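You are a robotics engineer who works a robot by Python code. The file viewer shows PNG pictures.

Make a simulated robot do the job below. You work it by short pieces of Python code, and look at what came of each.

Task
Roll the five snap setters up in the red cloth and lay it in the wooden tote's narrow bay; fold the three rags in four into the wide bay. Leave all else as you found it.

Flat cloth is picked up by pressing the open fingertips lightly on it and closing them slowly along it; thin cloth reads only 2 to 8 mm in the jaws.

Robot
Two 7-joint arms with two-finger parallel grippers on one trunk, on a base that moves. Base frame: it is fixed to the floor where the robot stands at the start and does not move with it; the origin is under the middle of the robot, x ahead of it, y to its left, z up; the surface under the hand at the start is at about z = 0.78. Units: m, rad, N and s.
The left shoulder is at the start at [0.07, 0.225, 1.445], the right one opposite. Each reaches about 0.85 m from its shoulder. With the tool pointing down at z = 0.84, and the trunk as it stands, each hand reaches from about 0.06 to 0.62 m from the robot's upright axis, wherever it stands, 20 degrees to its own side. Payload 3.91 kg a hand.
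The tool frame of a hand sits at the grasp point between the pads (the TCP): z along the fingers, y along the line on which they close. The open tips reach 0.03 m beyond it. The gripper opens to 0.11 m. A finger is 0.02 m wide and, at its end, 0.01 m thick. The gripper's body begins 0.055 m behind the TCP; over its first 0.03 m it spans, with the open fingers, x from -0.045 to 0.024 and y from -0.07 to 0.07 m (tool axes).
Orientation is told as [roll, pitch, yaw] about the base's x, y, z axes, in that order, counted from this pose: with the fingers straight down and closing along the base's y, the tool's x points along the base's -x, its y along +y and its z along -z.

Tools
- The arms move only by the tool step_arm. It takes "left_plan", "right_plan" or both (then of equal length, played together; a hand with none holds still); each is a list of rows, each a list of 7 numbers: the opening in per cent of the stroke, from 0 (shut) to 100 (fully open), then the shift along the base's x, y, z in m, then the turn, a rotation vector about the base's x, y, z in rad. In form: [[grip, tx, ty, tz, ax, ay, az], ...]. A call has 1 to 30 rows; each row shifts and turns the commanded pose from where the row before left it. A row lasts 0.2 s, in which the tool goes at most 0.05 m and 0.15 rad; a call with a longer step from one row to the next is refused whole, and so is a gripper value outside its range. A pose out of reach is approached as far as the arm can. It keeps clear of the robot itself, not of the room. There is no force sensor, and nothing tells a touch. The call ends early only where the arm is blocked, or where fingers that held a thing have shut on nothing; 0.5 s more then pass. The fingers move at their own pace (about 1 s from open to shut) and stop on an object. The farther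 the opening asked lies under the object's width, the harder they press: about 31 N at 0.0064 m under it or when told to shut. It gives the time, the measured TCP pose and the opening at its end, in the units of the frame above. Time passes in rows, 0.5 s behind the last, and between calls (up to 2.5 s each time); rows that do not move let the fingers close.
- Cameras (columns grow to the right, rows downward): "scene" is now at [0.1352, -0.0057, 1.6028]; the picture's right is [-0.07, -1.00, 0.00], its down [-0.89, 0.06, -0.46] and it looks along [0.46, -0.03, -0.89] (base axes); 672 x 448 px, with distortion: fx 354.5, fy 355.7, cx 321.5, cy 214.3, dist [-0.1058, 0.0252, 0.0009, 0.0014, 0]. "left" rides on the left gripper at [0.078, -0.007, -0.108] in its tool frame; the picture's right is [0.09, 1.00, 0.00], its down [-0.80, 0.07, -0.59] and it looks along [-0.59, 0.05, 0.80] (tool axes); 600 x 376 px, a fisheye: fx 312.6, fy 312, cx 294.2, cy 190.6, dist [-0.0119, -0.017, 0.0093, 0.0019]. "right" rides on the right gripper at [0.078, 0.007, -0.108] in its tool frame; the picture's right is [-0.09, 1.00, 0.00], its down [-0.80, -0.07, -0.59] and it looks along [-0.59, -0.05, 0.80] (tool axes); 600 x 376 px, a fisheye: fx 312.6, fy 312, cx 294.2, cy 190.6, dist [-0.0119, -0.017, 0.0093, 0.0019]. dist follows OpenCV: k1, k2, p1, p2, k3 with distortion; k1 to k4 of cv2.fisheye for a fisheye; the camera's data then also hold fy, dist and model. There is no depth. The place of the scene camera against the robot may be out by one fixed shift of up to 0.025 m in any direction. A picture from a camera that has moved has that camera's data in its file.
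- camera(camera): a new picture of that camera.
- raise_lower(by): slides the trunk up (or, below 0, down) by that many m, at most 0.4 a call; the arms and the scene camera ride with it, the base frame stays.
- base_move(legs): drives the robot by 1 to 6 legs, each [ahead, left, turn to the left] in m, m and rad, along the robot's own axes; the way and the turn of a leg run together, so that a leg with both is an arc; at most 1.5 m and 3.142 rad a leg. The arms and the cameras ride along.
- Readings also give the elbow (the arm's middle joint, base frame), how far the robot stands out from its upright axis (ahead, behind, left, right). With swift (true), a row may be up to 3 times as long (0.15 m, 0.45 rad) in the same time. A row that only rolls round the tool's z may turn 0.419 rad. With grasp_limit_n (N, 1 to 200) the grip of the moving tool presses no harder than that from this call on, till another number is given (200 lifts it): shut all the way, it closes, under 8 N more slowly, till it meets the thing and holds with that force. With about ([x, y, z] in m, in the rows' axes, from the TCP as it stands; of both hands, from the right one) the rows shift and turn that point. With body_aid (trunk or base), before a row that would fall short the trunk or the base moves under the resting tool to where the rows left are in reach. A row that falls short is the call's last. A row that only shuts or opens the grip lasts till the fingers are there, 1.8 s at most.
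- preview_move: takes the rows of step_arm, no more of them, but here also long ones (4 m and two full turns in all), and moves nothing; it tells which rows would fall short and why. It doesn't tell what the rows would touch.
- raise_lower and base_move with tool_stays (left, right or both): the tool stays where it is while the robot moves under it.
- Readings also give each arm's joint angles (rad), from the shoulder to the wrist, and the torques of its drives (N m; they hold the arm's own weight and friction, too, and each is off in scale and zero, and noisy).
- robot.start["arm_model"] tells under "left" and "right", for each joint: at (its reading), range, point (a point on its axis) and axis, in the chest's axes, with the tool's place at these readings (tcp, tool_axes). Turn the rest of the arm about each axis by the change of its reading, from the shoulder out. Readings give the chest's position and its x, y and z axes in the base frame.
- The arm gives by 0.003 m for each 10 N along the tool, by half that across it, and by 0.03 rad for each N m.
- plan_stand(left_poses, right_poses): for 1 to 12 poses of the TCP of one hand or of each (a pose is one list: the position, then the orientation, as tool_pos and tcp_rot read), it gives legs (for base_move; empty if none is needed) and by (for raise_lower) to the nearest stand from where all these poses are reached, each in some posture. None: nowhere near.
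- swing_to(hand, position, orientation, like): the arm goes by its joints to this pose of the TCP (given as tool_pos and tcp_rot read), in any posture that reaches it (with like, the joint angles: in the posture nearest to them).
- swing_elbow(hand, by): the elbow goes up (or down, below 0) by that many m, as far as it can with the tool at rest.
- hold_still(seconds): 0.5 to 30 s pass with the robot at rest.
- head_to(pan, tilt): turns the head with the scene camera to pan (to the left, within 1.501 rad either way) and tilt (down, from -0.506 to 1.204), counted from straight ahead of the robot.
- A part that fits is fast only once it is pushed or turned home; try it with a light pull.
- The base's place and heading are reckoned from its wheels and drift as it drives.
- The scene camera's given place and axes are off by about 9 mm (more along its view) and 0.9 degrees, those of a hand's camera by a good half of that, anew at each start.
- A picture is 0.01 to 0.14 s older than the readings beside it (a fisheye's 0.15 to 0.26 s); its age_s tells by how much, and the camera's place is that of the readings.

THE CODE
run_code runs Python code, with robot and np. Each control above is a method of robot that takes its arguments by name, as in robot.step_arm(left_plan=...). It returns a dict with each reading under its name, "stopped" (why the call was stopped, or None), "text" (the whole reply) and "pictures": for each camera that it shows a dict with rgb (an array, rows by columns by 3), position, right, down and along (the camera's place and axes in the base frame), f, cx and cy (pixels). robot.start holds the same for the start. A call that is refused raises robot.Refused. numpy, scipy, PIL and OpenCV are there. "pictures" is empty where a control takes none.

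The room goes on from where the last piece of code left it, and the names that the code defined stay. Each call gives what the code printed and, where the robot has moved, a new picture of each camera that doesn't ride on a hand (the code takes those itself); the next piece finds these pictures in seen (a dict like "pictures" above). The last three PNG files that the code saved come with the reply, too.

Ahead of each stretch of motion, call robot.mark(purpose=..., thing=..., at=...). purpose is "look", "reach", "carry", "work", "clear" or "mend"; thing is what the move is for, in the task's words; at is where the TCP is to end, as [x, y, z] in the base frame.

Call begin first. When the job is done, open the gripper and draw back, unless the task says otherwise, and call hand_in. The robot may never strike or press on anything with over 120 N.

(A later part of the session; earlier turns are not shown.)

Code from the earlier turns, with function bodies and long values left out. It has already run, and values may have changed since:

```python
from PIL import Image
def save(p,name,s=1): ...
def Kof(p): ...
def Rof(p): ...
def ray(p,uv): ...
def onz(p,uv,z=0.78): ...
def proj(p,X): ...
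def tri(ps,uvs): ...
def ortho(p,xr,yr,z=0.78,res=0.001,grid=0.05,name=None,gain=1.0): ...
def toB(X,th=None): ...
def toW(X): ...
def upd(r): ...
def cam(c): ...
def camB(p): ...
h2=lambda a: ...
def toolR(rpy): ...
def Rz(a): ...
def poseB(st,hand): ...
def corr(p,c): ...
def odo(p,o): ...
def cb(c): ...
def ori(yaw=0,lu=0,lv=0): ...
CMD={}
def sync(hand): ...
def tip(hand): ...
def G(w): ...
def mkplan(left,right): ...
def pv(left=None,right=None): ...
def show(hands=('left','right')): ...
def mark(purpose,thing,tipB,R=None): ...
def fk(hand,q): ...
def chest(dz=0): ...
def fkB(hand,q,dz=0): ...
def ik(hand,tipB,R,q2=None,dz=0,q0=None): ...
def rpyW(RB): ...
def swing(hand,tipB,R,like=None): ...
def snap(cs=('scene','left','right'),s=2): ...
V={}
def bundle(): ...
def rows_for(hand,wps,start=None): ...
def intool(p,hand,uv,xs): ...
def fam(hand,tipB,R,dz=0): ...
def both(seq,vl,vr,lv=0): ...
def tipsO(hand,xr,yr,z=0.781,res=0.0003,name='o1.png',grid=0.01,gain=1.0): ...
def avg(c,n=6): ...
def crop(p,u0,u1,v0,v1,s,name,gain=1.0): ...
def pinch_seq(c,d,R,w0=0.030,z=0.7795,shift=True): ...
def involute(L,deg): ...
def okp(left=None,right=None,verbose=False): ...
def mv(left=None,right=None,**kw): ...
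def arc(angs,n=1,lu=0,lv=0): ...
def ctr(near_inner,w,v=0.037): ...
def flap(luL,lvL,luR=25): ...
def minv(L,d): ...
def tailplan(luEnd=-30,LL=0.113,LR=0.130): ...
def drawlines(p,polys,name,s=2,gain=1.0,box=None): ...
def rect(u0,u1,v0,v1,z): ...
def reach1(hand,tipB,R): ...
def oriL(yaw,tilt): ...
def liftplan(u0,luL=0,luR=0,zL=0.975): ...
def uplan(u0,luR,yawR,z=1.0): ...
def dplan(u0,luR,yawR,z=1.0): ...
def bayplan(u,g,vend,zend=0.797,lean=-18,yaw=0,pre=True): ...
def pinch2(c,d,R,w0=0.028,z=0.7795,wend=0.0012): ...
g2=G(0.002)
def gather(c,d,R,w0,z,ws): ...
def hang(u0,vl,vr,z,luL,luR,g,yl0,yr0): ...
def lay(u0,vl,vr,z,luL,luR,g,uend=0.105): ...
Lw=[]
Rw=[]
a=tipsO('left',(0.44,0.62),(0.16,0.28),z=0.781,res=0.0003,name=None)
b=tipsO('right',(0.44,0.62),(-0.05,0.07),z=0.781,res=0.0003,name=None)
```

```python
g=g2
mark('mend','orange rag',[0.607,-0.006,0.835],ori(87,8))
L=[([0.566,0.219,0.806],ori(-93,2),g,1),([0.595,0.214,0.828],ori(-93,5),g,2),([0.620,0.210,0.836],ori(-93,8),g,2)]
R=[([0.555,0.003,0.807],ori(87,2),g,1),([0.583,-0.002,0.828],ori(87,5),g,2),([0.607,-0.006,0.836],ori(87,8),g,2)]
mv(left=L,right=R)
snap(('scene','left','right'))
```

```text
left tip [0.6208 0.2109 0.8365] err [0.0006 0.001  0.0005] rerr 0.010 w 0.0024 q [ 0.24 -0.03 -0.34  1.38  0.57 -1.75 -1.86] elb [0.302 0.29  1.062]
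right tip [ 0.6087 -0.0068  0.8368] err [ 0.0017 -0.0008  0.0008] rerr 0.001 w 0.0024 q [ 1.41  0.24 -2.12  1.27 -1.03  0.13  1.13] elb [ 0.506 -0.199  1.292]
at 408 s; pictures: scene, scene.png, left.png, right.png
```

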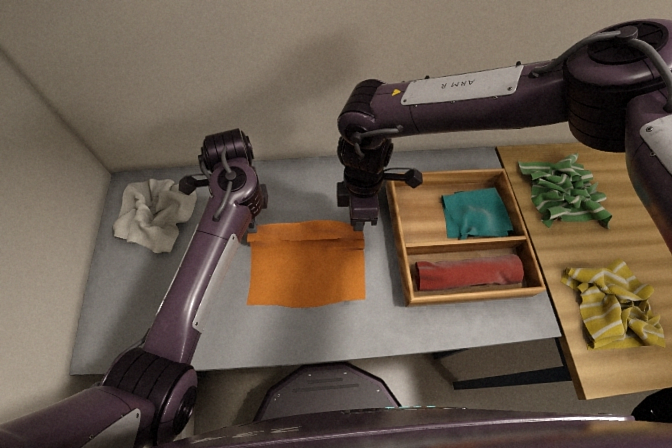

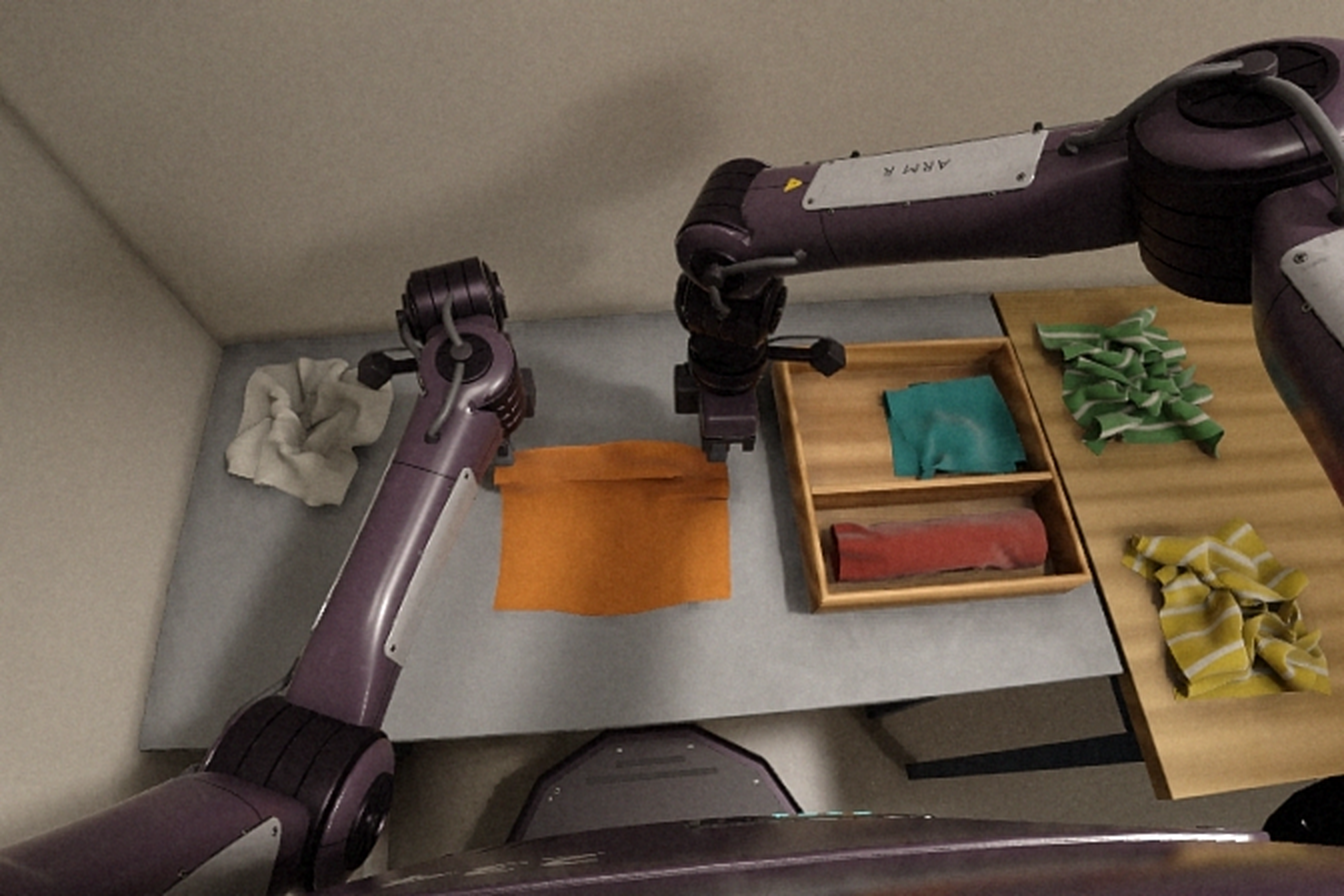

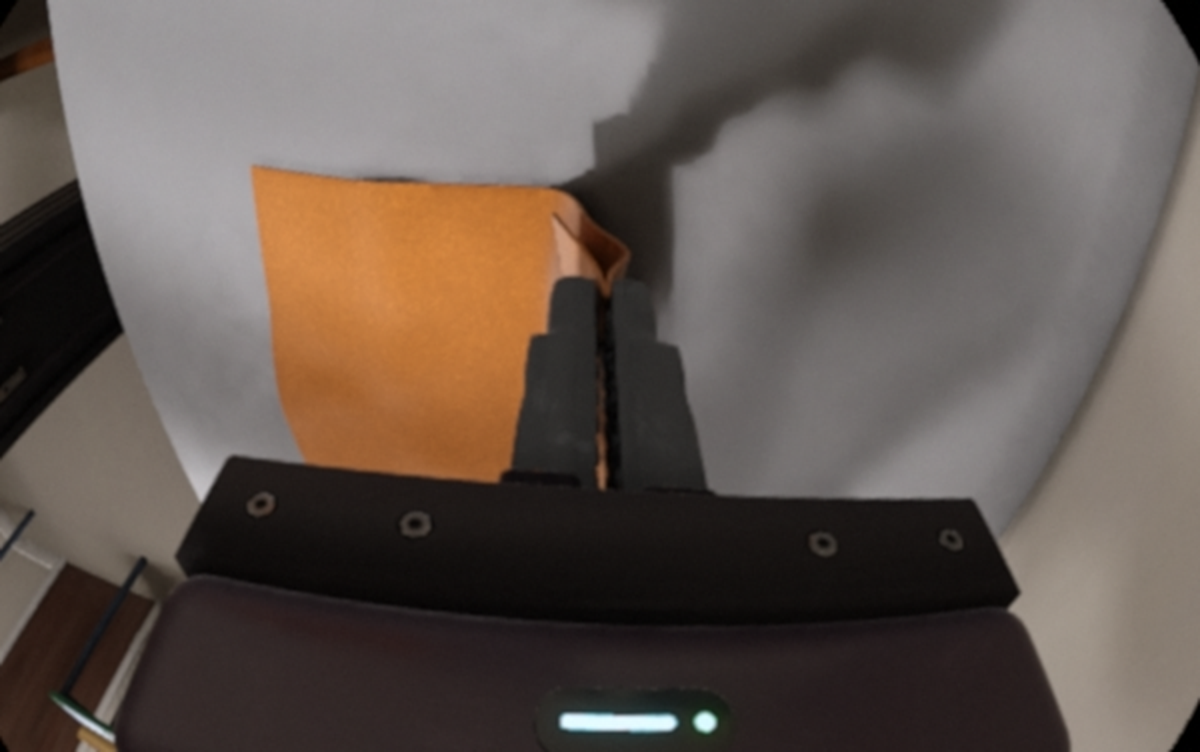

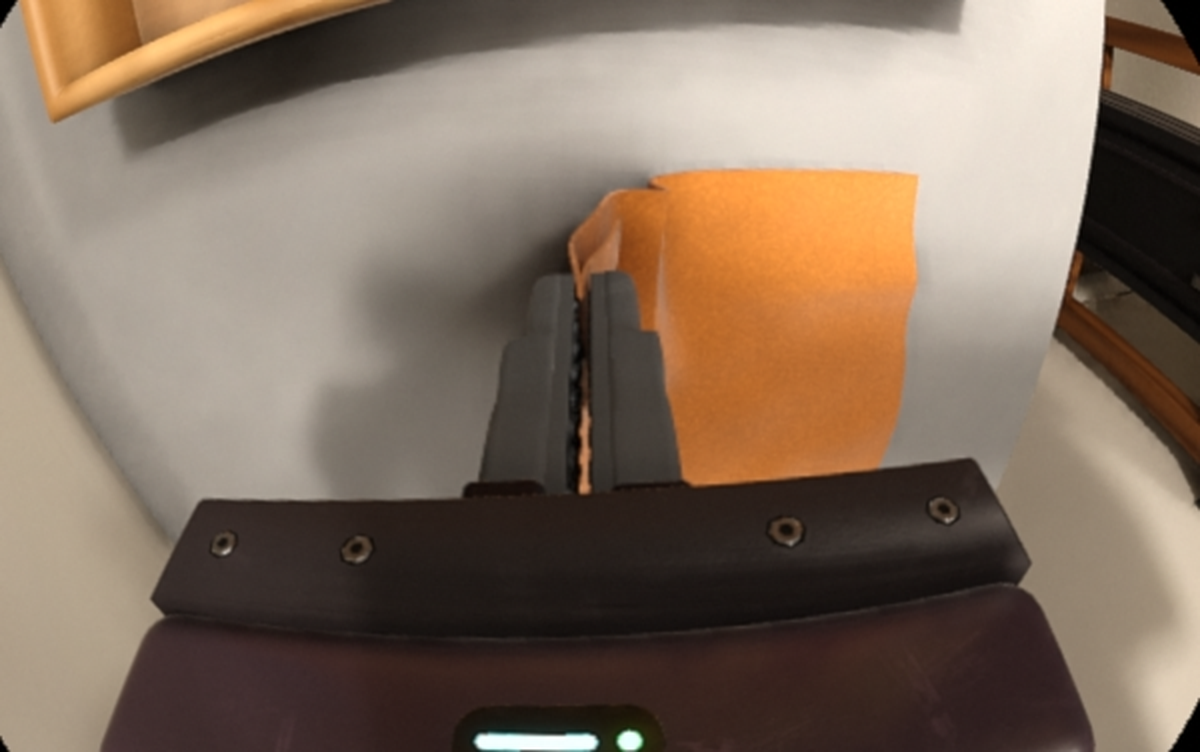

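```python
a=tipsO('left',(0.44,0.66),(0.16,0.28),z=0.781,res=0.0003,name=None)
b=tipsO('right',(0.44,0.66),(-0.05,0.07),z=0.781,res=0.0003,name=None)
Image.fromarray(np.hstack([a,b])).save('o1.png')
ortho(avg('scene',4),(0.42,0.70),(-0.08,0.30),z=0.781,res=0.0005,grid=0.02,name='o2.png');
a=crop(avg('right',3),260,360,70,160,6,None,1.1);b=crop(avg('left',3),250,350,70,160,6,None,1.1)
Image.fromarray(np.hstack([b,a])).save('o3.png')
```

```text
at 408 s; pictures: o1.png, o2.png, o3.png
```

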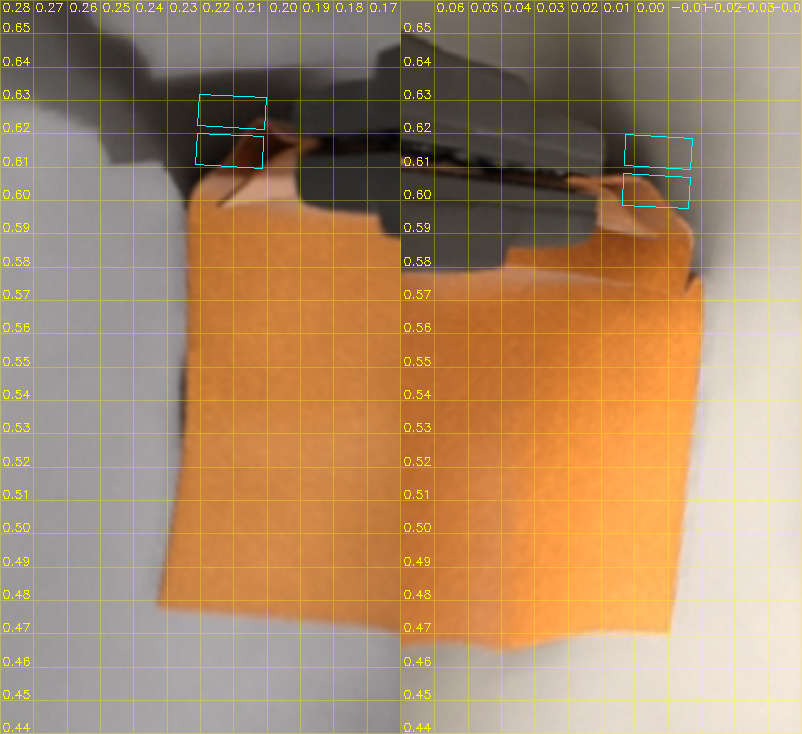

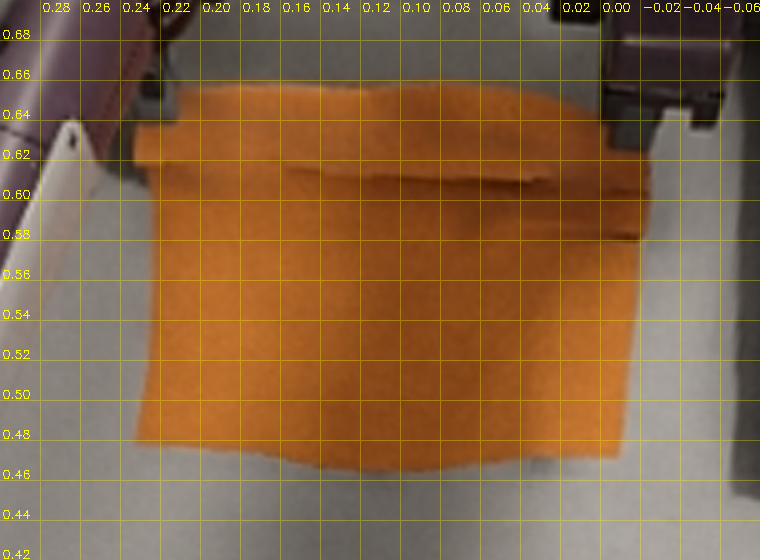

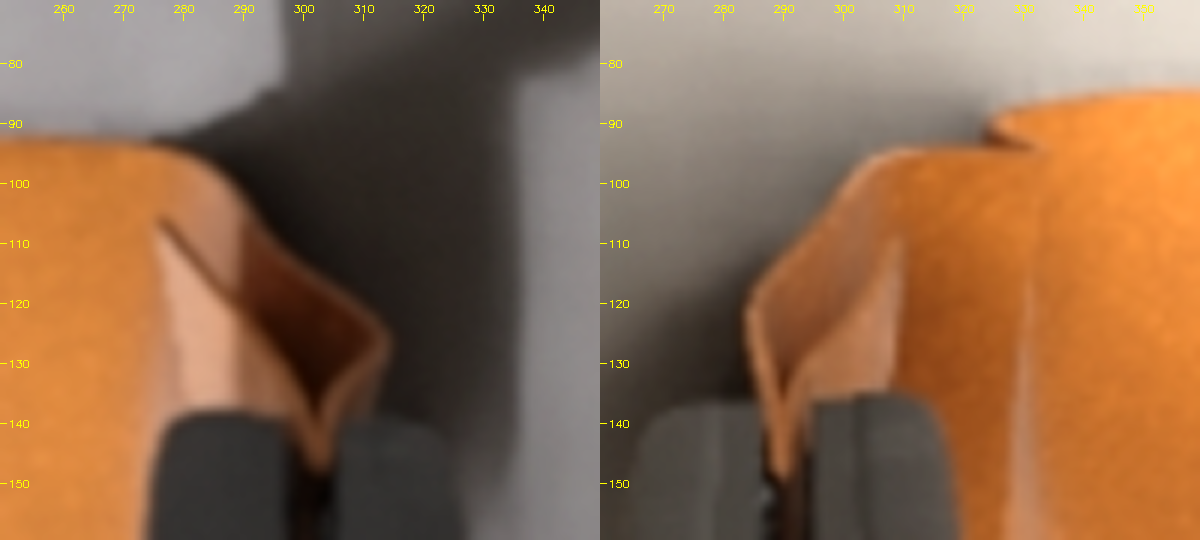

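```python
mark('work','orange rag',[0.538,-0.001,0.789],ori(87,5))
L=[([0.592,0.212,0.836],ori(-93,13),g,2),([0.566,0.214,0.823],ori(-93,16),g,2),([0.551,0.215,0.807],ori(-93,16),g,2),([0.547,0.215,0.797],ori(-93,12),g,1),([0.546,0.215,0.790],ori(-93,6),g,1)]
R=[([0.580,-0.004,0.832],ori(87,13),g,2),([0.556,-0.002,0.820],ori(87,16),g,2),([0.542,-0.001,0.805],ori(87,16),g,2),([0.538,-0.001,0.796],ori(87,12),g,1),([0.537,-0.001,0.790],ori(87,6),g,1)]
mv(left=L,right=R)
snap(('scene','left','right'))
a=tipsO('left',(0.44,0.64),(0.16,0.28),z=0.782,res=0.0003,name=None)
b=tipsO('right',(0.44,0.64),(-0.05,0.07),z=0.782,res=0.0003,name=None)
Image.fromarray(np.hstack([a,b])).save('o1.png')
ortho(avg('scene',4),(0.42,0.66),(-0.08,0.30),z=0.781,res=0.0005,grid=0.02,name='o2.png');
a=crop(avg('right',3),230,400,90,190,4,None,1.1);b=crop(avg('left',3),200,370,90,190,4,None,1.1)
Image.fromarray(np.hstack([b,a])).save('o3.png')
```

```text
left tip [0.5461 0.216  0.7902] err [-0.      0.0011  0.0002] rerr 0.006 w 0.0024 q [-0.03 -0.   -0.35  1.55  0.58 -1.62 -1.85] elb [0.225 0.299 1.048]
right tip [ 0.5384 -0.0021  0.7909] err [ 0.0015 -0.001   0.0009] rerr 0.002 w 0.0024 q [ 1.31  0.29 -2.14  1.45 -0.94 -0.08  1.23] elb [ 0.494 -0.214  1.263]
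at 410 s; pictures: scene, o1.png, o2.png, o3.png
```

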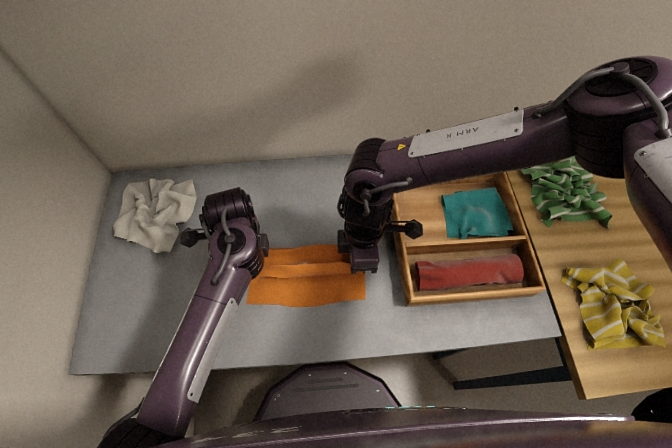

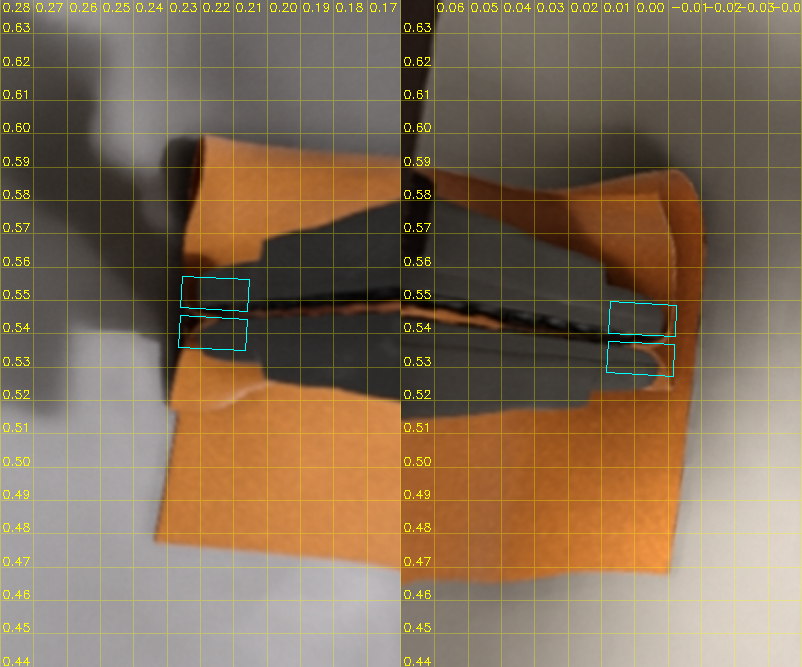

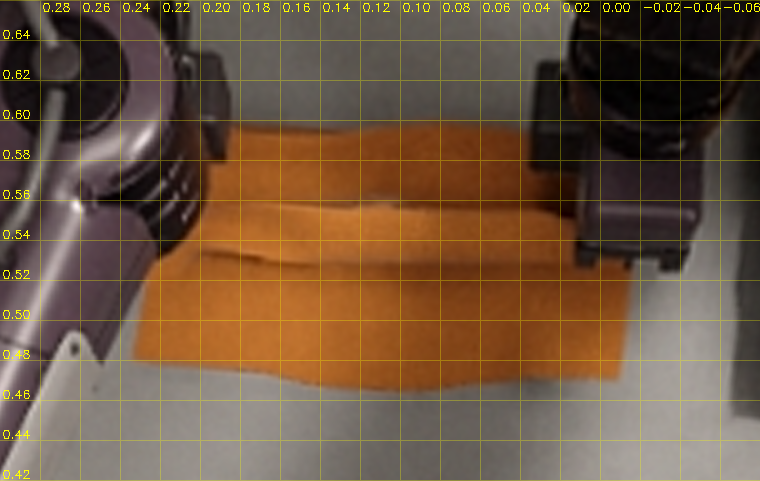

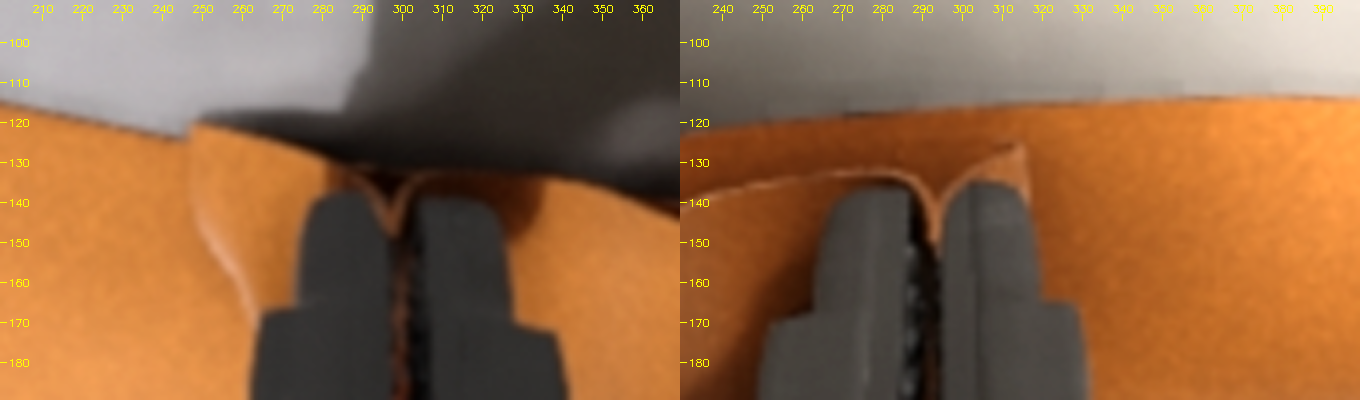

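```python
mark('work','orange rag',[0.520,-0.002,0.784],ori(87))
def spread(c,d,R,ws,z,w0=0.0024):
    c=np.array([c[0],c[1],z]);d=np.array([d[0],d[1],0.]);out=[];prev=w0
    for w in ws:
        out.append((c+d*((prev+w)/2-w0)/2,R,G(w),1));prev=w
    out.append((c+d*(prev-w0)/2,R,G(prev),2))
    return out
d=(-1,0.05)
L=[([0.545,0.215,0.7838],ori(-93,0),g,2)]+spread((0.545,0.215),d,ori(-93),[0.012,0.02,0.027,0.034],0.7838)
R=[([0.536,-0.002,0.7832],ori(87,0),g,2)]+spread((0.536,-0.002),d,ori(87),[0.012,0.021,0.030,0.038],0.7832)
mv(left=L,right=R)
def look3(ur=(0.44,0.64),vl=(0.16,0.28),vr=(-0.05,0.07),z=0.782):
    for c in('scene','left','right'): V[c]=avg(c,3)
    a=tipsO('left',ur,vl,z=z,res=0.0003,name=None)
    b=tipsO('right',ur,vr,z=z,res=0.0003,name=None)
    Image.fromarray(np.hstack([a,b])).save('o1.png')
    ortho(V['scene'],(ur[0]-0.02,ur[1]+0.02),(-0.08,0.30),z=0.781,res=0.0005,grid=0.02,name='o2.png');
    a=crop(V['right'],170,440,70,250,3,None,1.1);b=crop(V['left'],160,430,70,250,3,None,1.1)
    Image.fromarray(np.hstack([b,a])).save('o3.png')
look3()
```

```text
left tip [0.5295 0.2168 0.7839] err [0.     0.0013 0.0001] rerr 0.011 w 0.0335 q [-0.15 -0.01 -0.36  1.65  0.67 -1.48 -1.93] elb [0.189 0.296 1.049]
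right tip [ 0.5198 -0.0016  0.7845] err [ 0.0017 -0.0004  0.0013] rerr 0.004 w 0.0382 q [ 1.29  0.33 -2.16  1.58 -0.89 -0.27  1.29] elb [ 0.49  -0.225  1.258]
at 412 s; pictures: scene, o1.png, o2.png, o3.png
```

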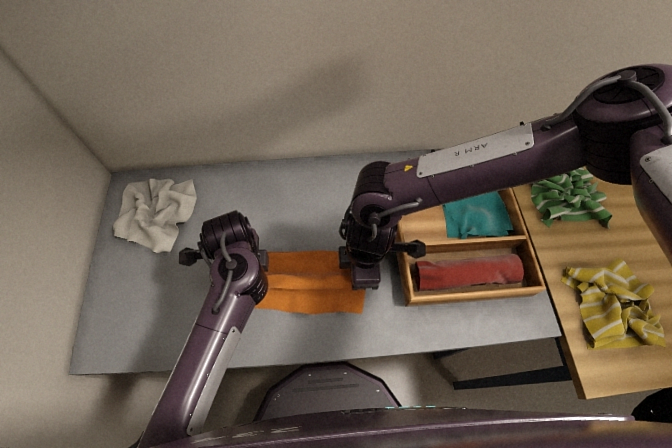

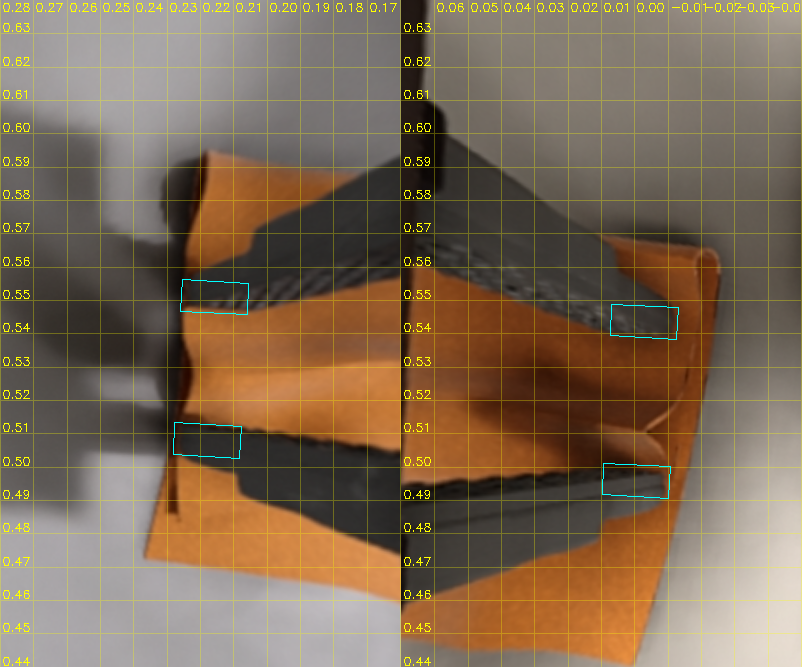

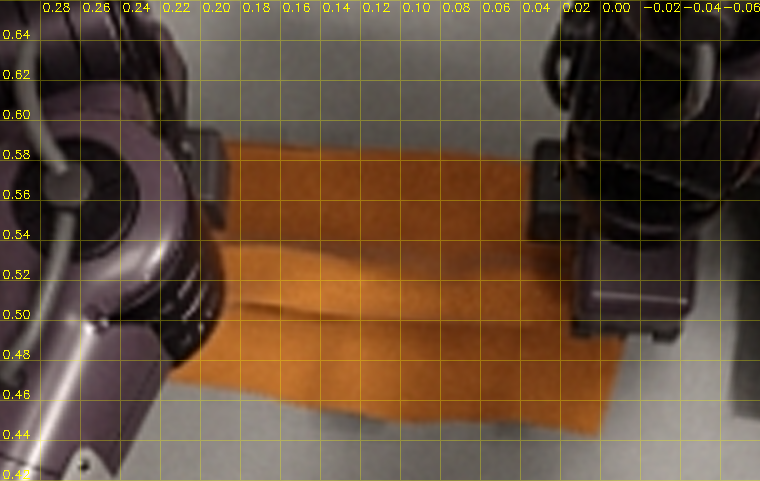

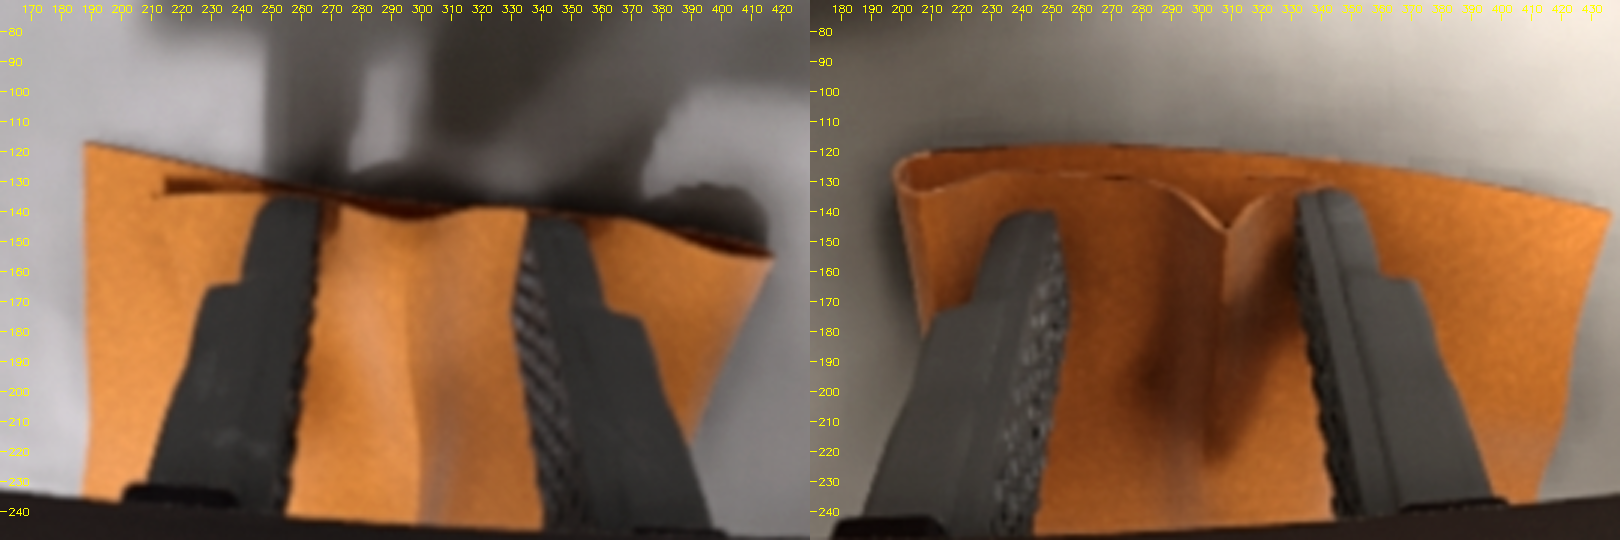

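```python
mark('mend','orange rag',[0.480,0.003,0.784],ori(82))
R=[([0.515,-0.001,0.7855],ori(85),G(0.028),1),([0.511,0.000,0.7855],ori(83),G(0.016),1),([0.511,0.000,0.7850],ori(82),g2,1),([0.511,0.000,0.7850],ori(82),g2,3)]
mv(right=R)
look3(ur=(0.42,0.62))
```

```text
right tip [ 0.5126 -0.0012  0.786 ] err [ 0.0018 -0.0013  0.001 ] rerr 0.007 w 0.0025 q [ 1.27  0.35 -2.14  1.6  -0.9  -0.29  1.37] elb [ 0.487 -0.23   1.254]
at 414 s; pictures: scene, o1.png, o2.png, o3.png
```

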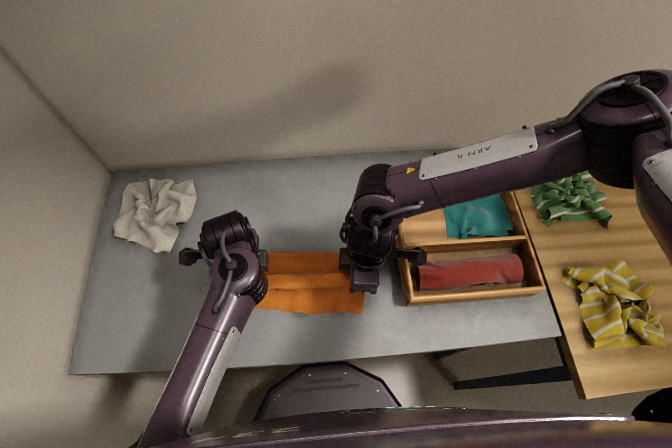

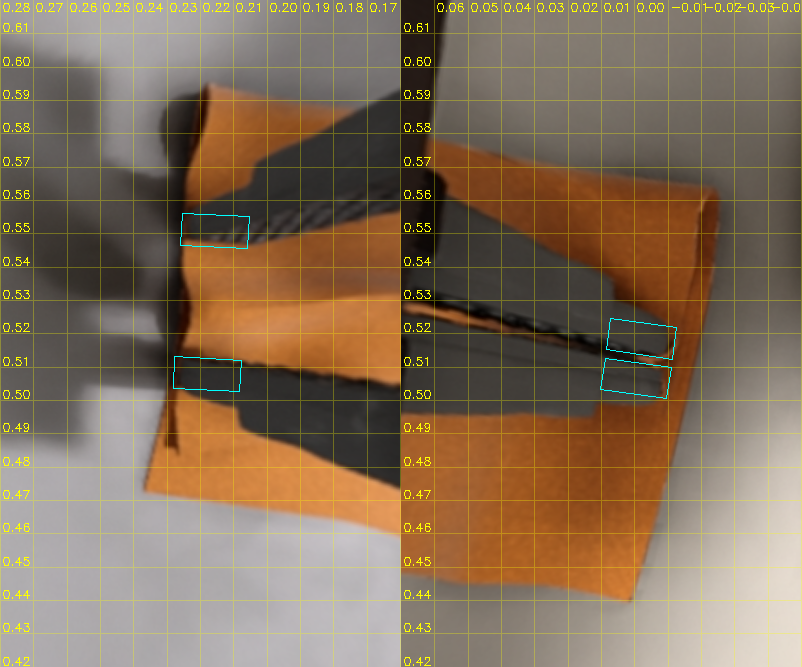

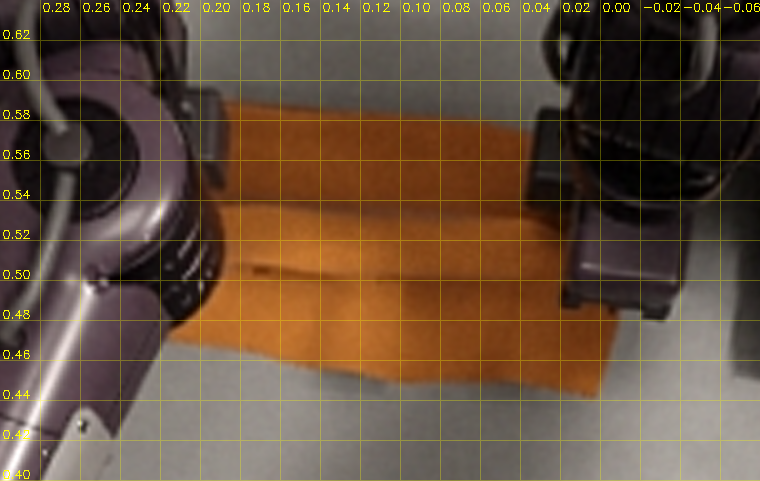

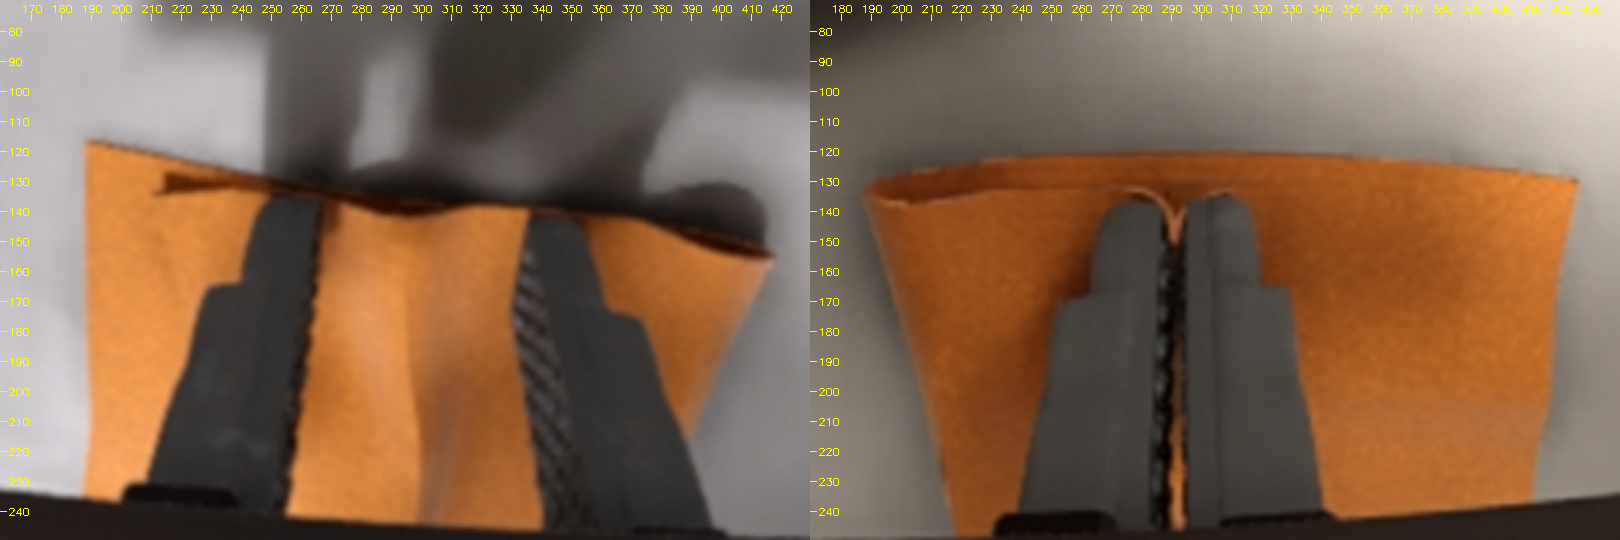

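```python
R=[([0.505,0.001,0.797],ori(82,5),g2,1),([0.491,0.004,0.797],ori(82,6),g2,2),([0.484,0.005,0.789],ori(82,6),g2,1),([0.484,0.005,0.7815],ori(82,4),g2,2)]
R+=spread((0.484,0.005),(-1,0.14),ori(82,4),[0.012,0.019,0.026],0.7818)
mv(right=R)
look3(ur=(0.42,0.62))
```

```text
right tip [0.4757 0.0062 0.7849] err [ 0.0034 -0.0005  0.0031] rerr 0.006 w 0.0266 q [ 1.25  0.34 -2.14  1.64 -0.93 -0.29  1.42] elb [ 0.486 -0.227  1.248]
at 416 s; pictures: scene, o1.png, o2.png, o3.png
```

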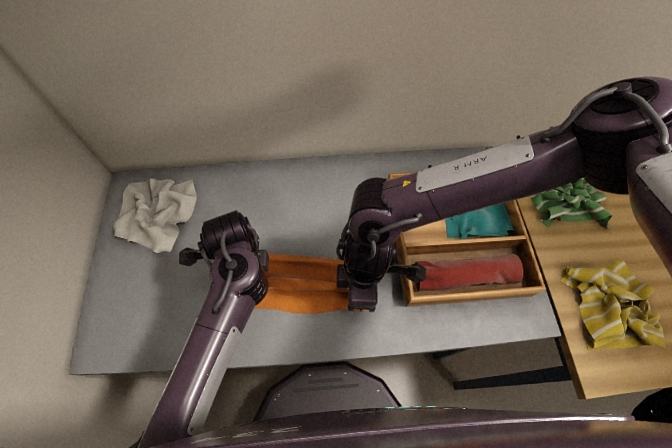

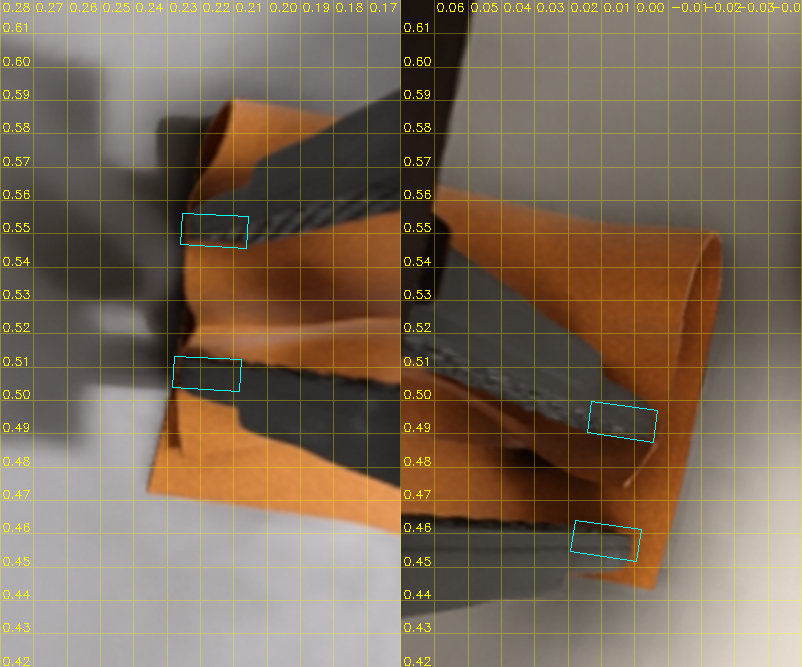

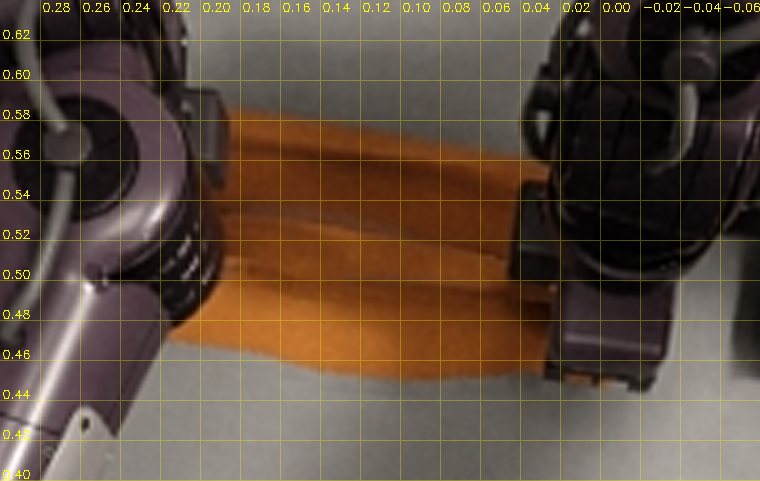

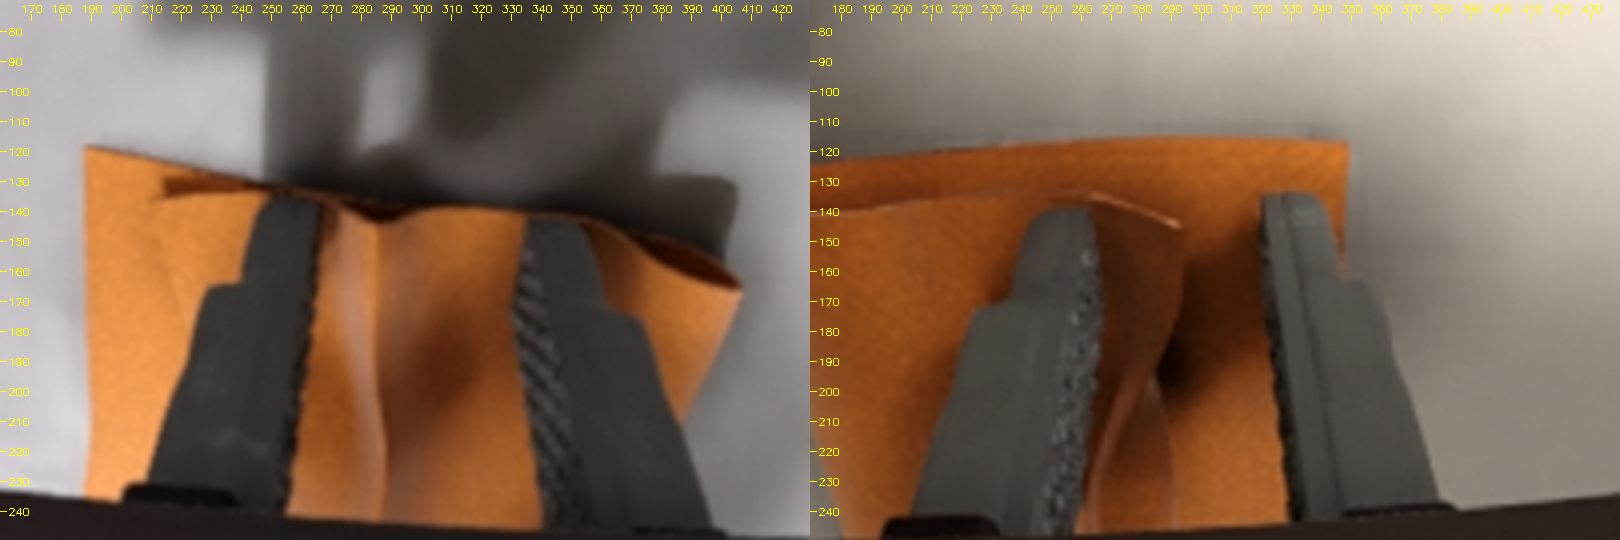

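```python
p=avg('right',6)
crop(p,220,360,105,245,7,'o1.png',1.7)
p=avg('scene',8)
crop(p,240,390,235,325,8,'o2.png',1.4);
```

```text
at 416 s; pictures: o1.png, o2.png
```

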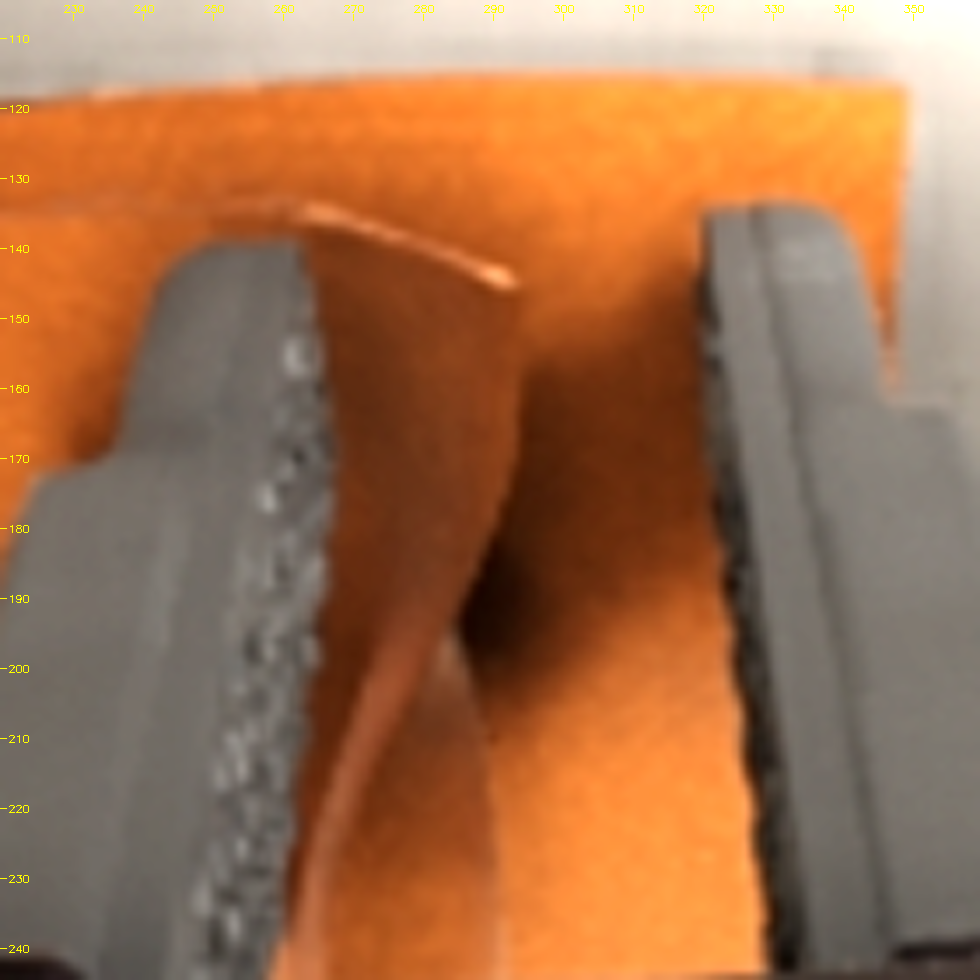

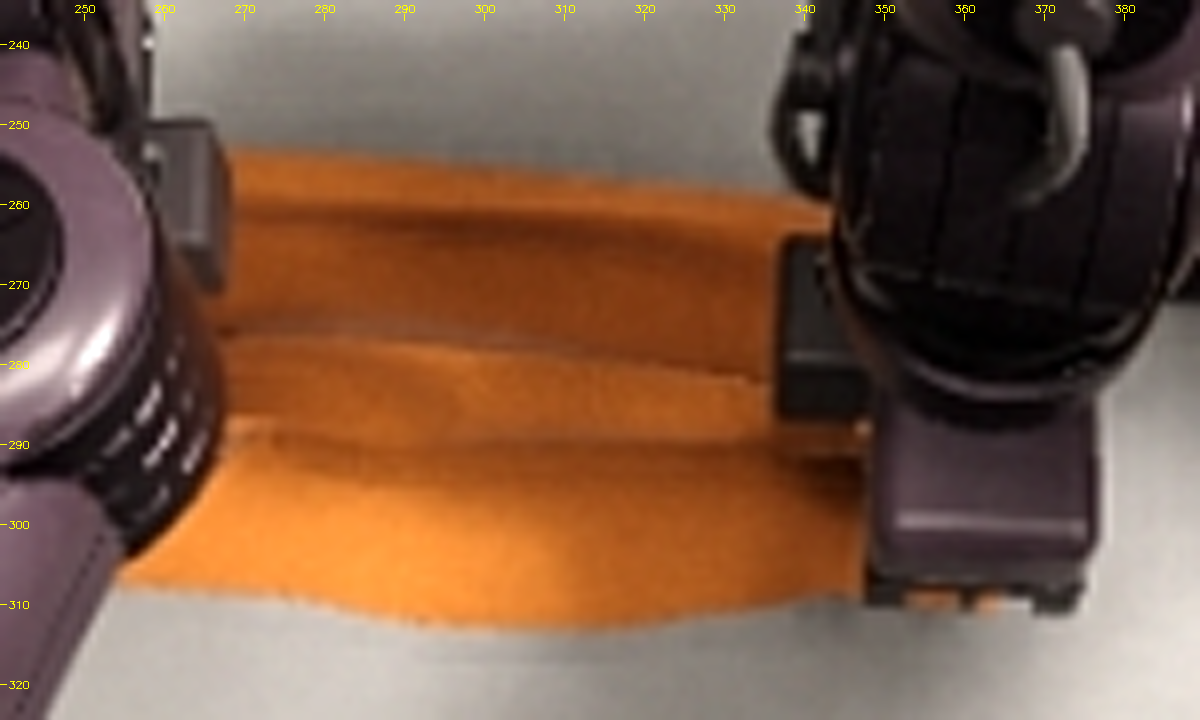

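```python
mark('mend','orange rag',[0.508,0.058,0.812],ori(80))
gR=CMD['right'][2]
R=[([0.474,0.007,0.808],ori(82,3),gR,2),([0.506,0.058,0.814],ori(80,2),gR,2)]
mv(right=R)
look3(ur=(0.42,0.62),vr=(-0.03,0.09))
```

```text
right tip [0.5073 0.0575 0.8152] err [ 0.0015 -0.0005  0.0012] rerr 0.006 w 0.0264 q [ 1.29  0.21 -2.06  1.56 -1.03 -0.23  1.52] elb [ 0.498 -0.188  1.258]
at 417 s; pictures: scene, o1.png, o2.png, o3.png
```

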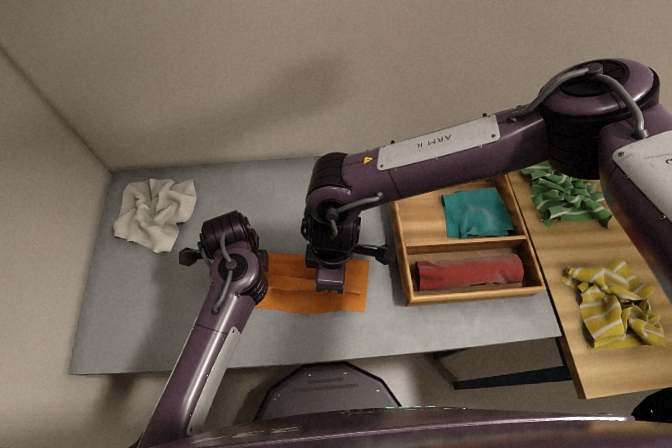

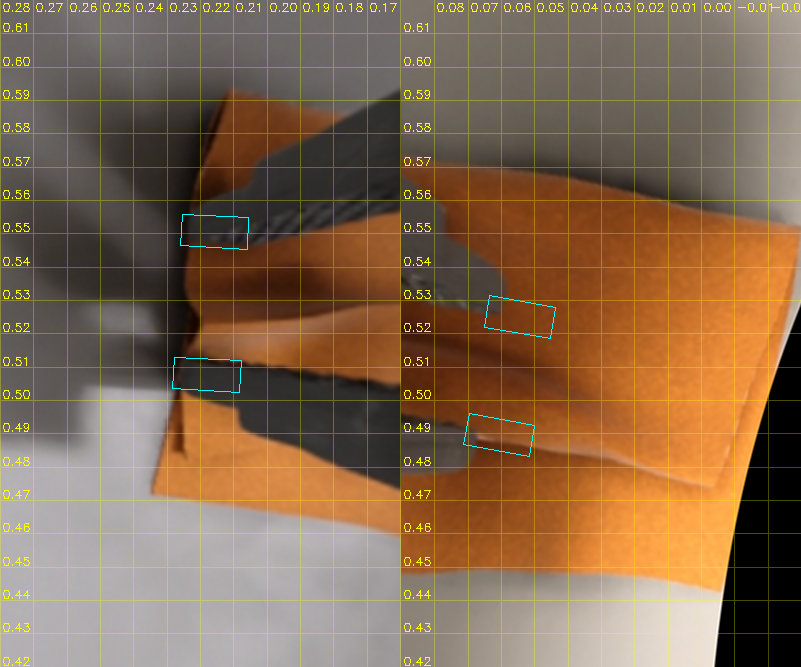

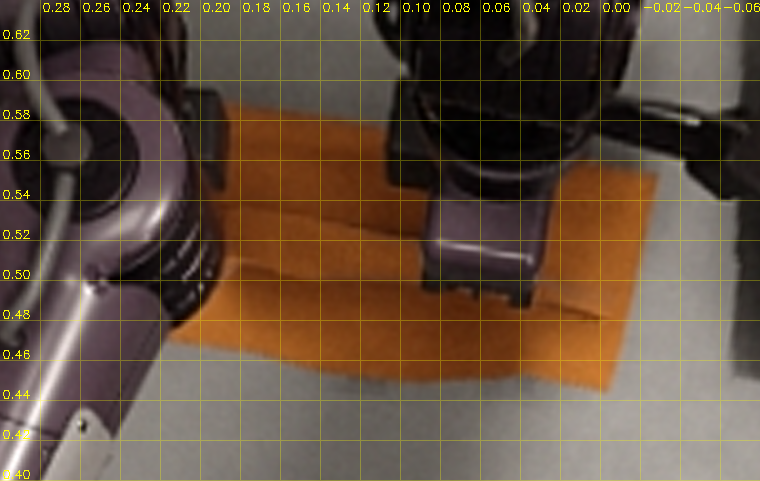

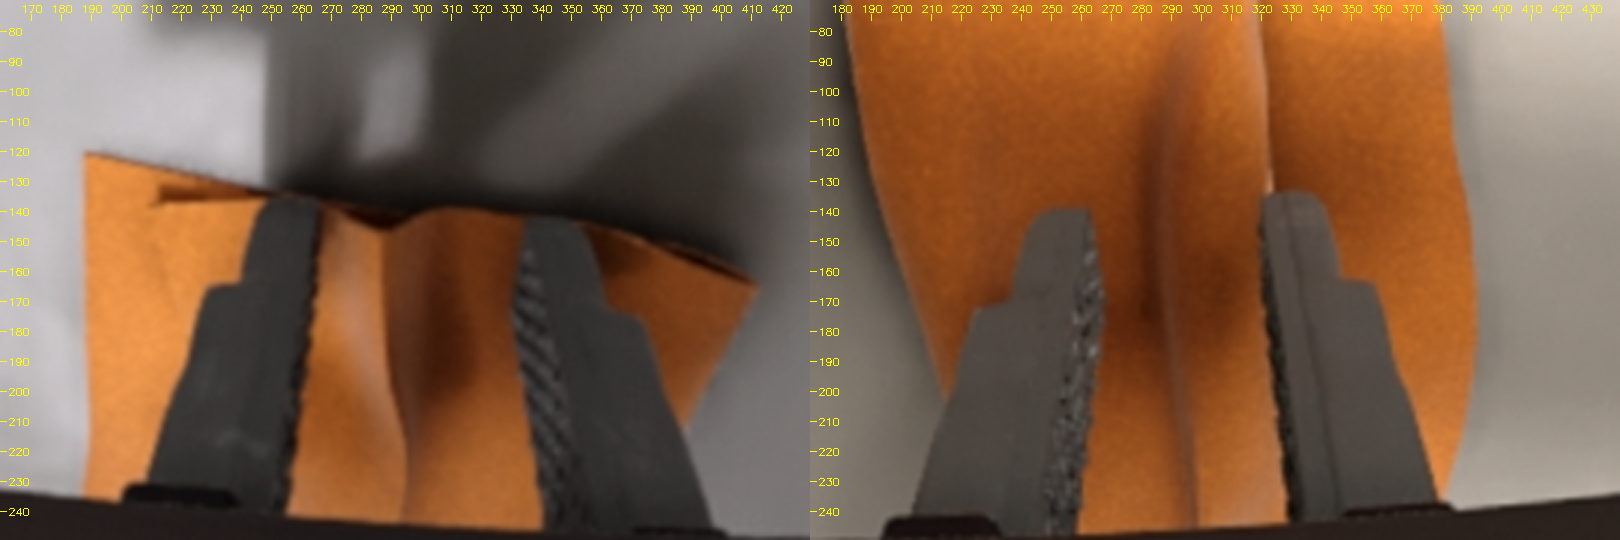

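```python
p=avg('right',6)
crop(p,170,410,0,150,5,'o1.png',1.15)
p=avg('scene',8)
crop(p,240,390,235,325,8,'o2.png',1.4);
p=avg('left',6)
crop(p,170,430,100,250,5,'o3.png',1.15);
```

```text
at 417 s; pictures: o1.png, o2.png, o3.png
```

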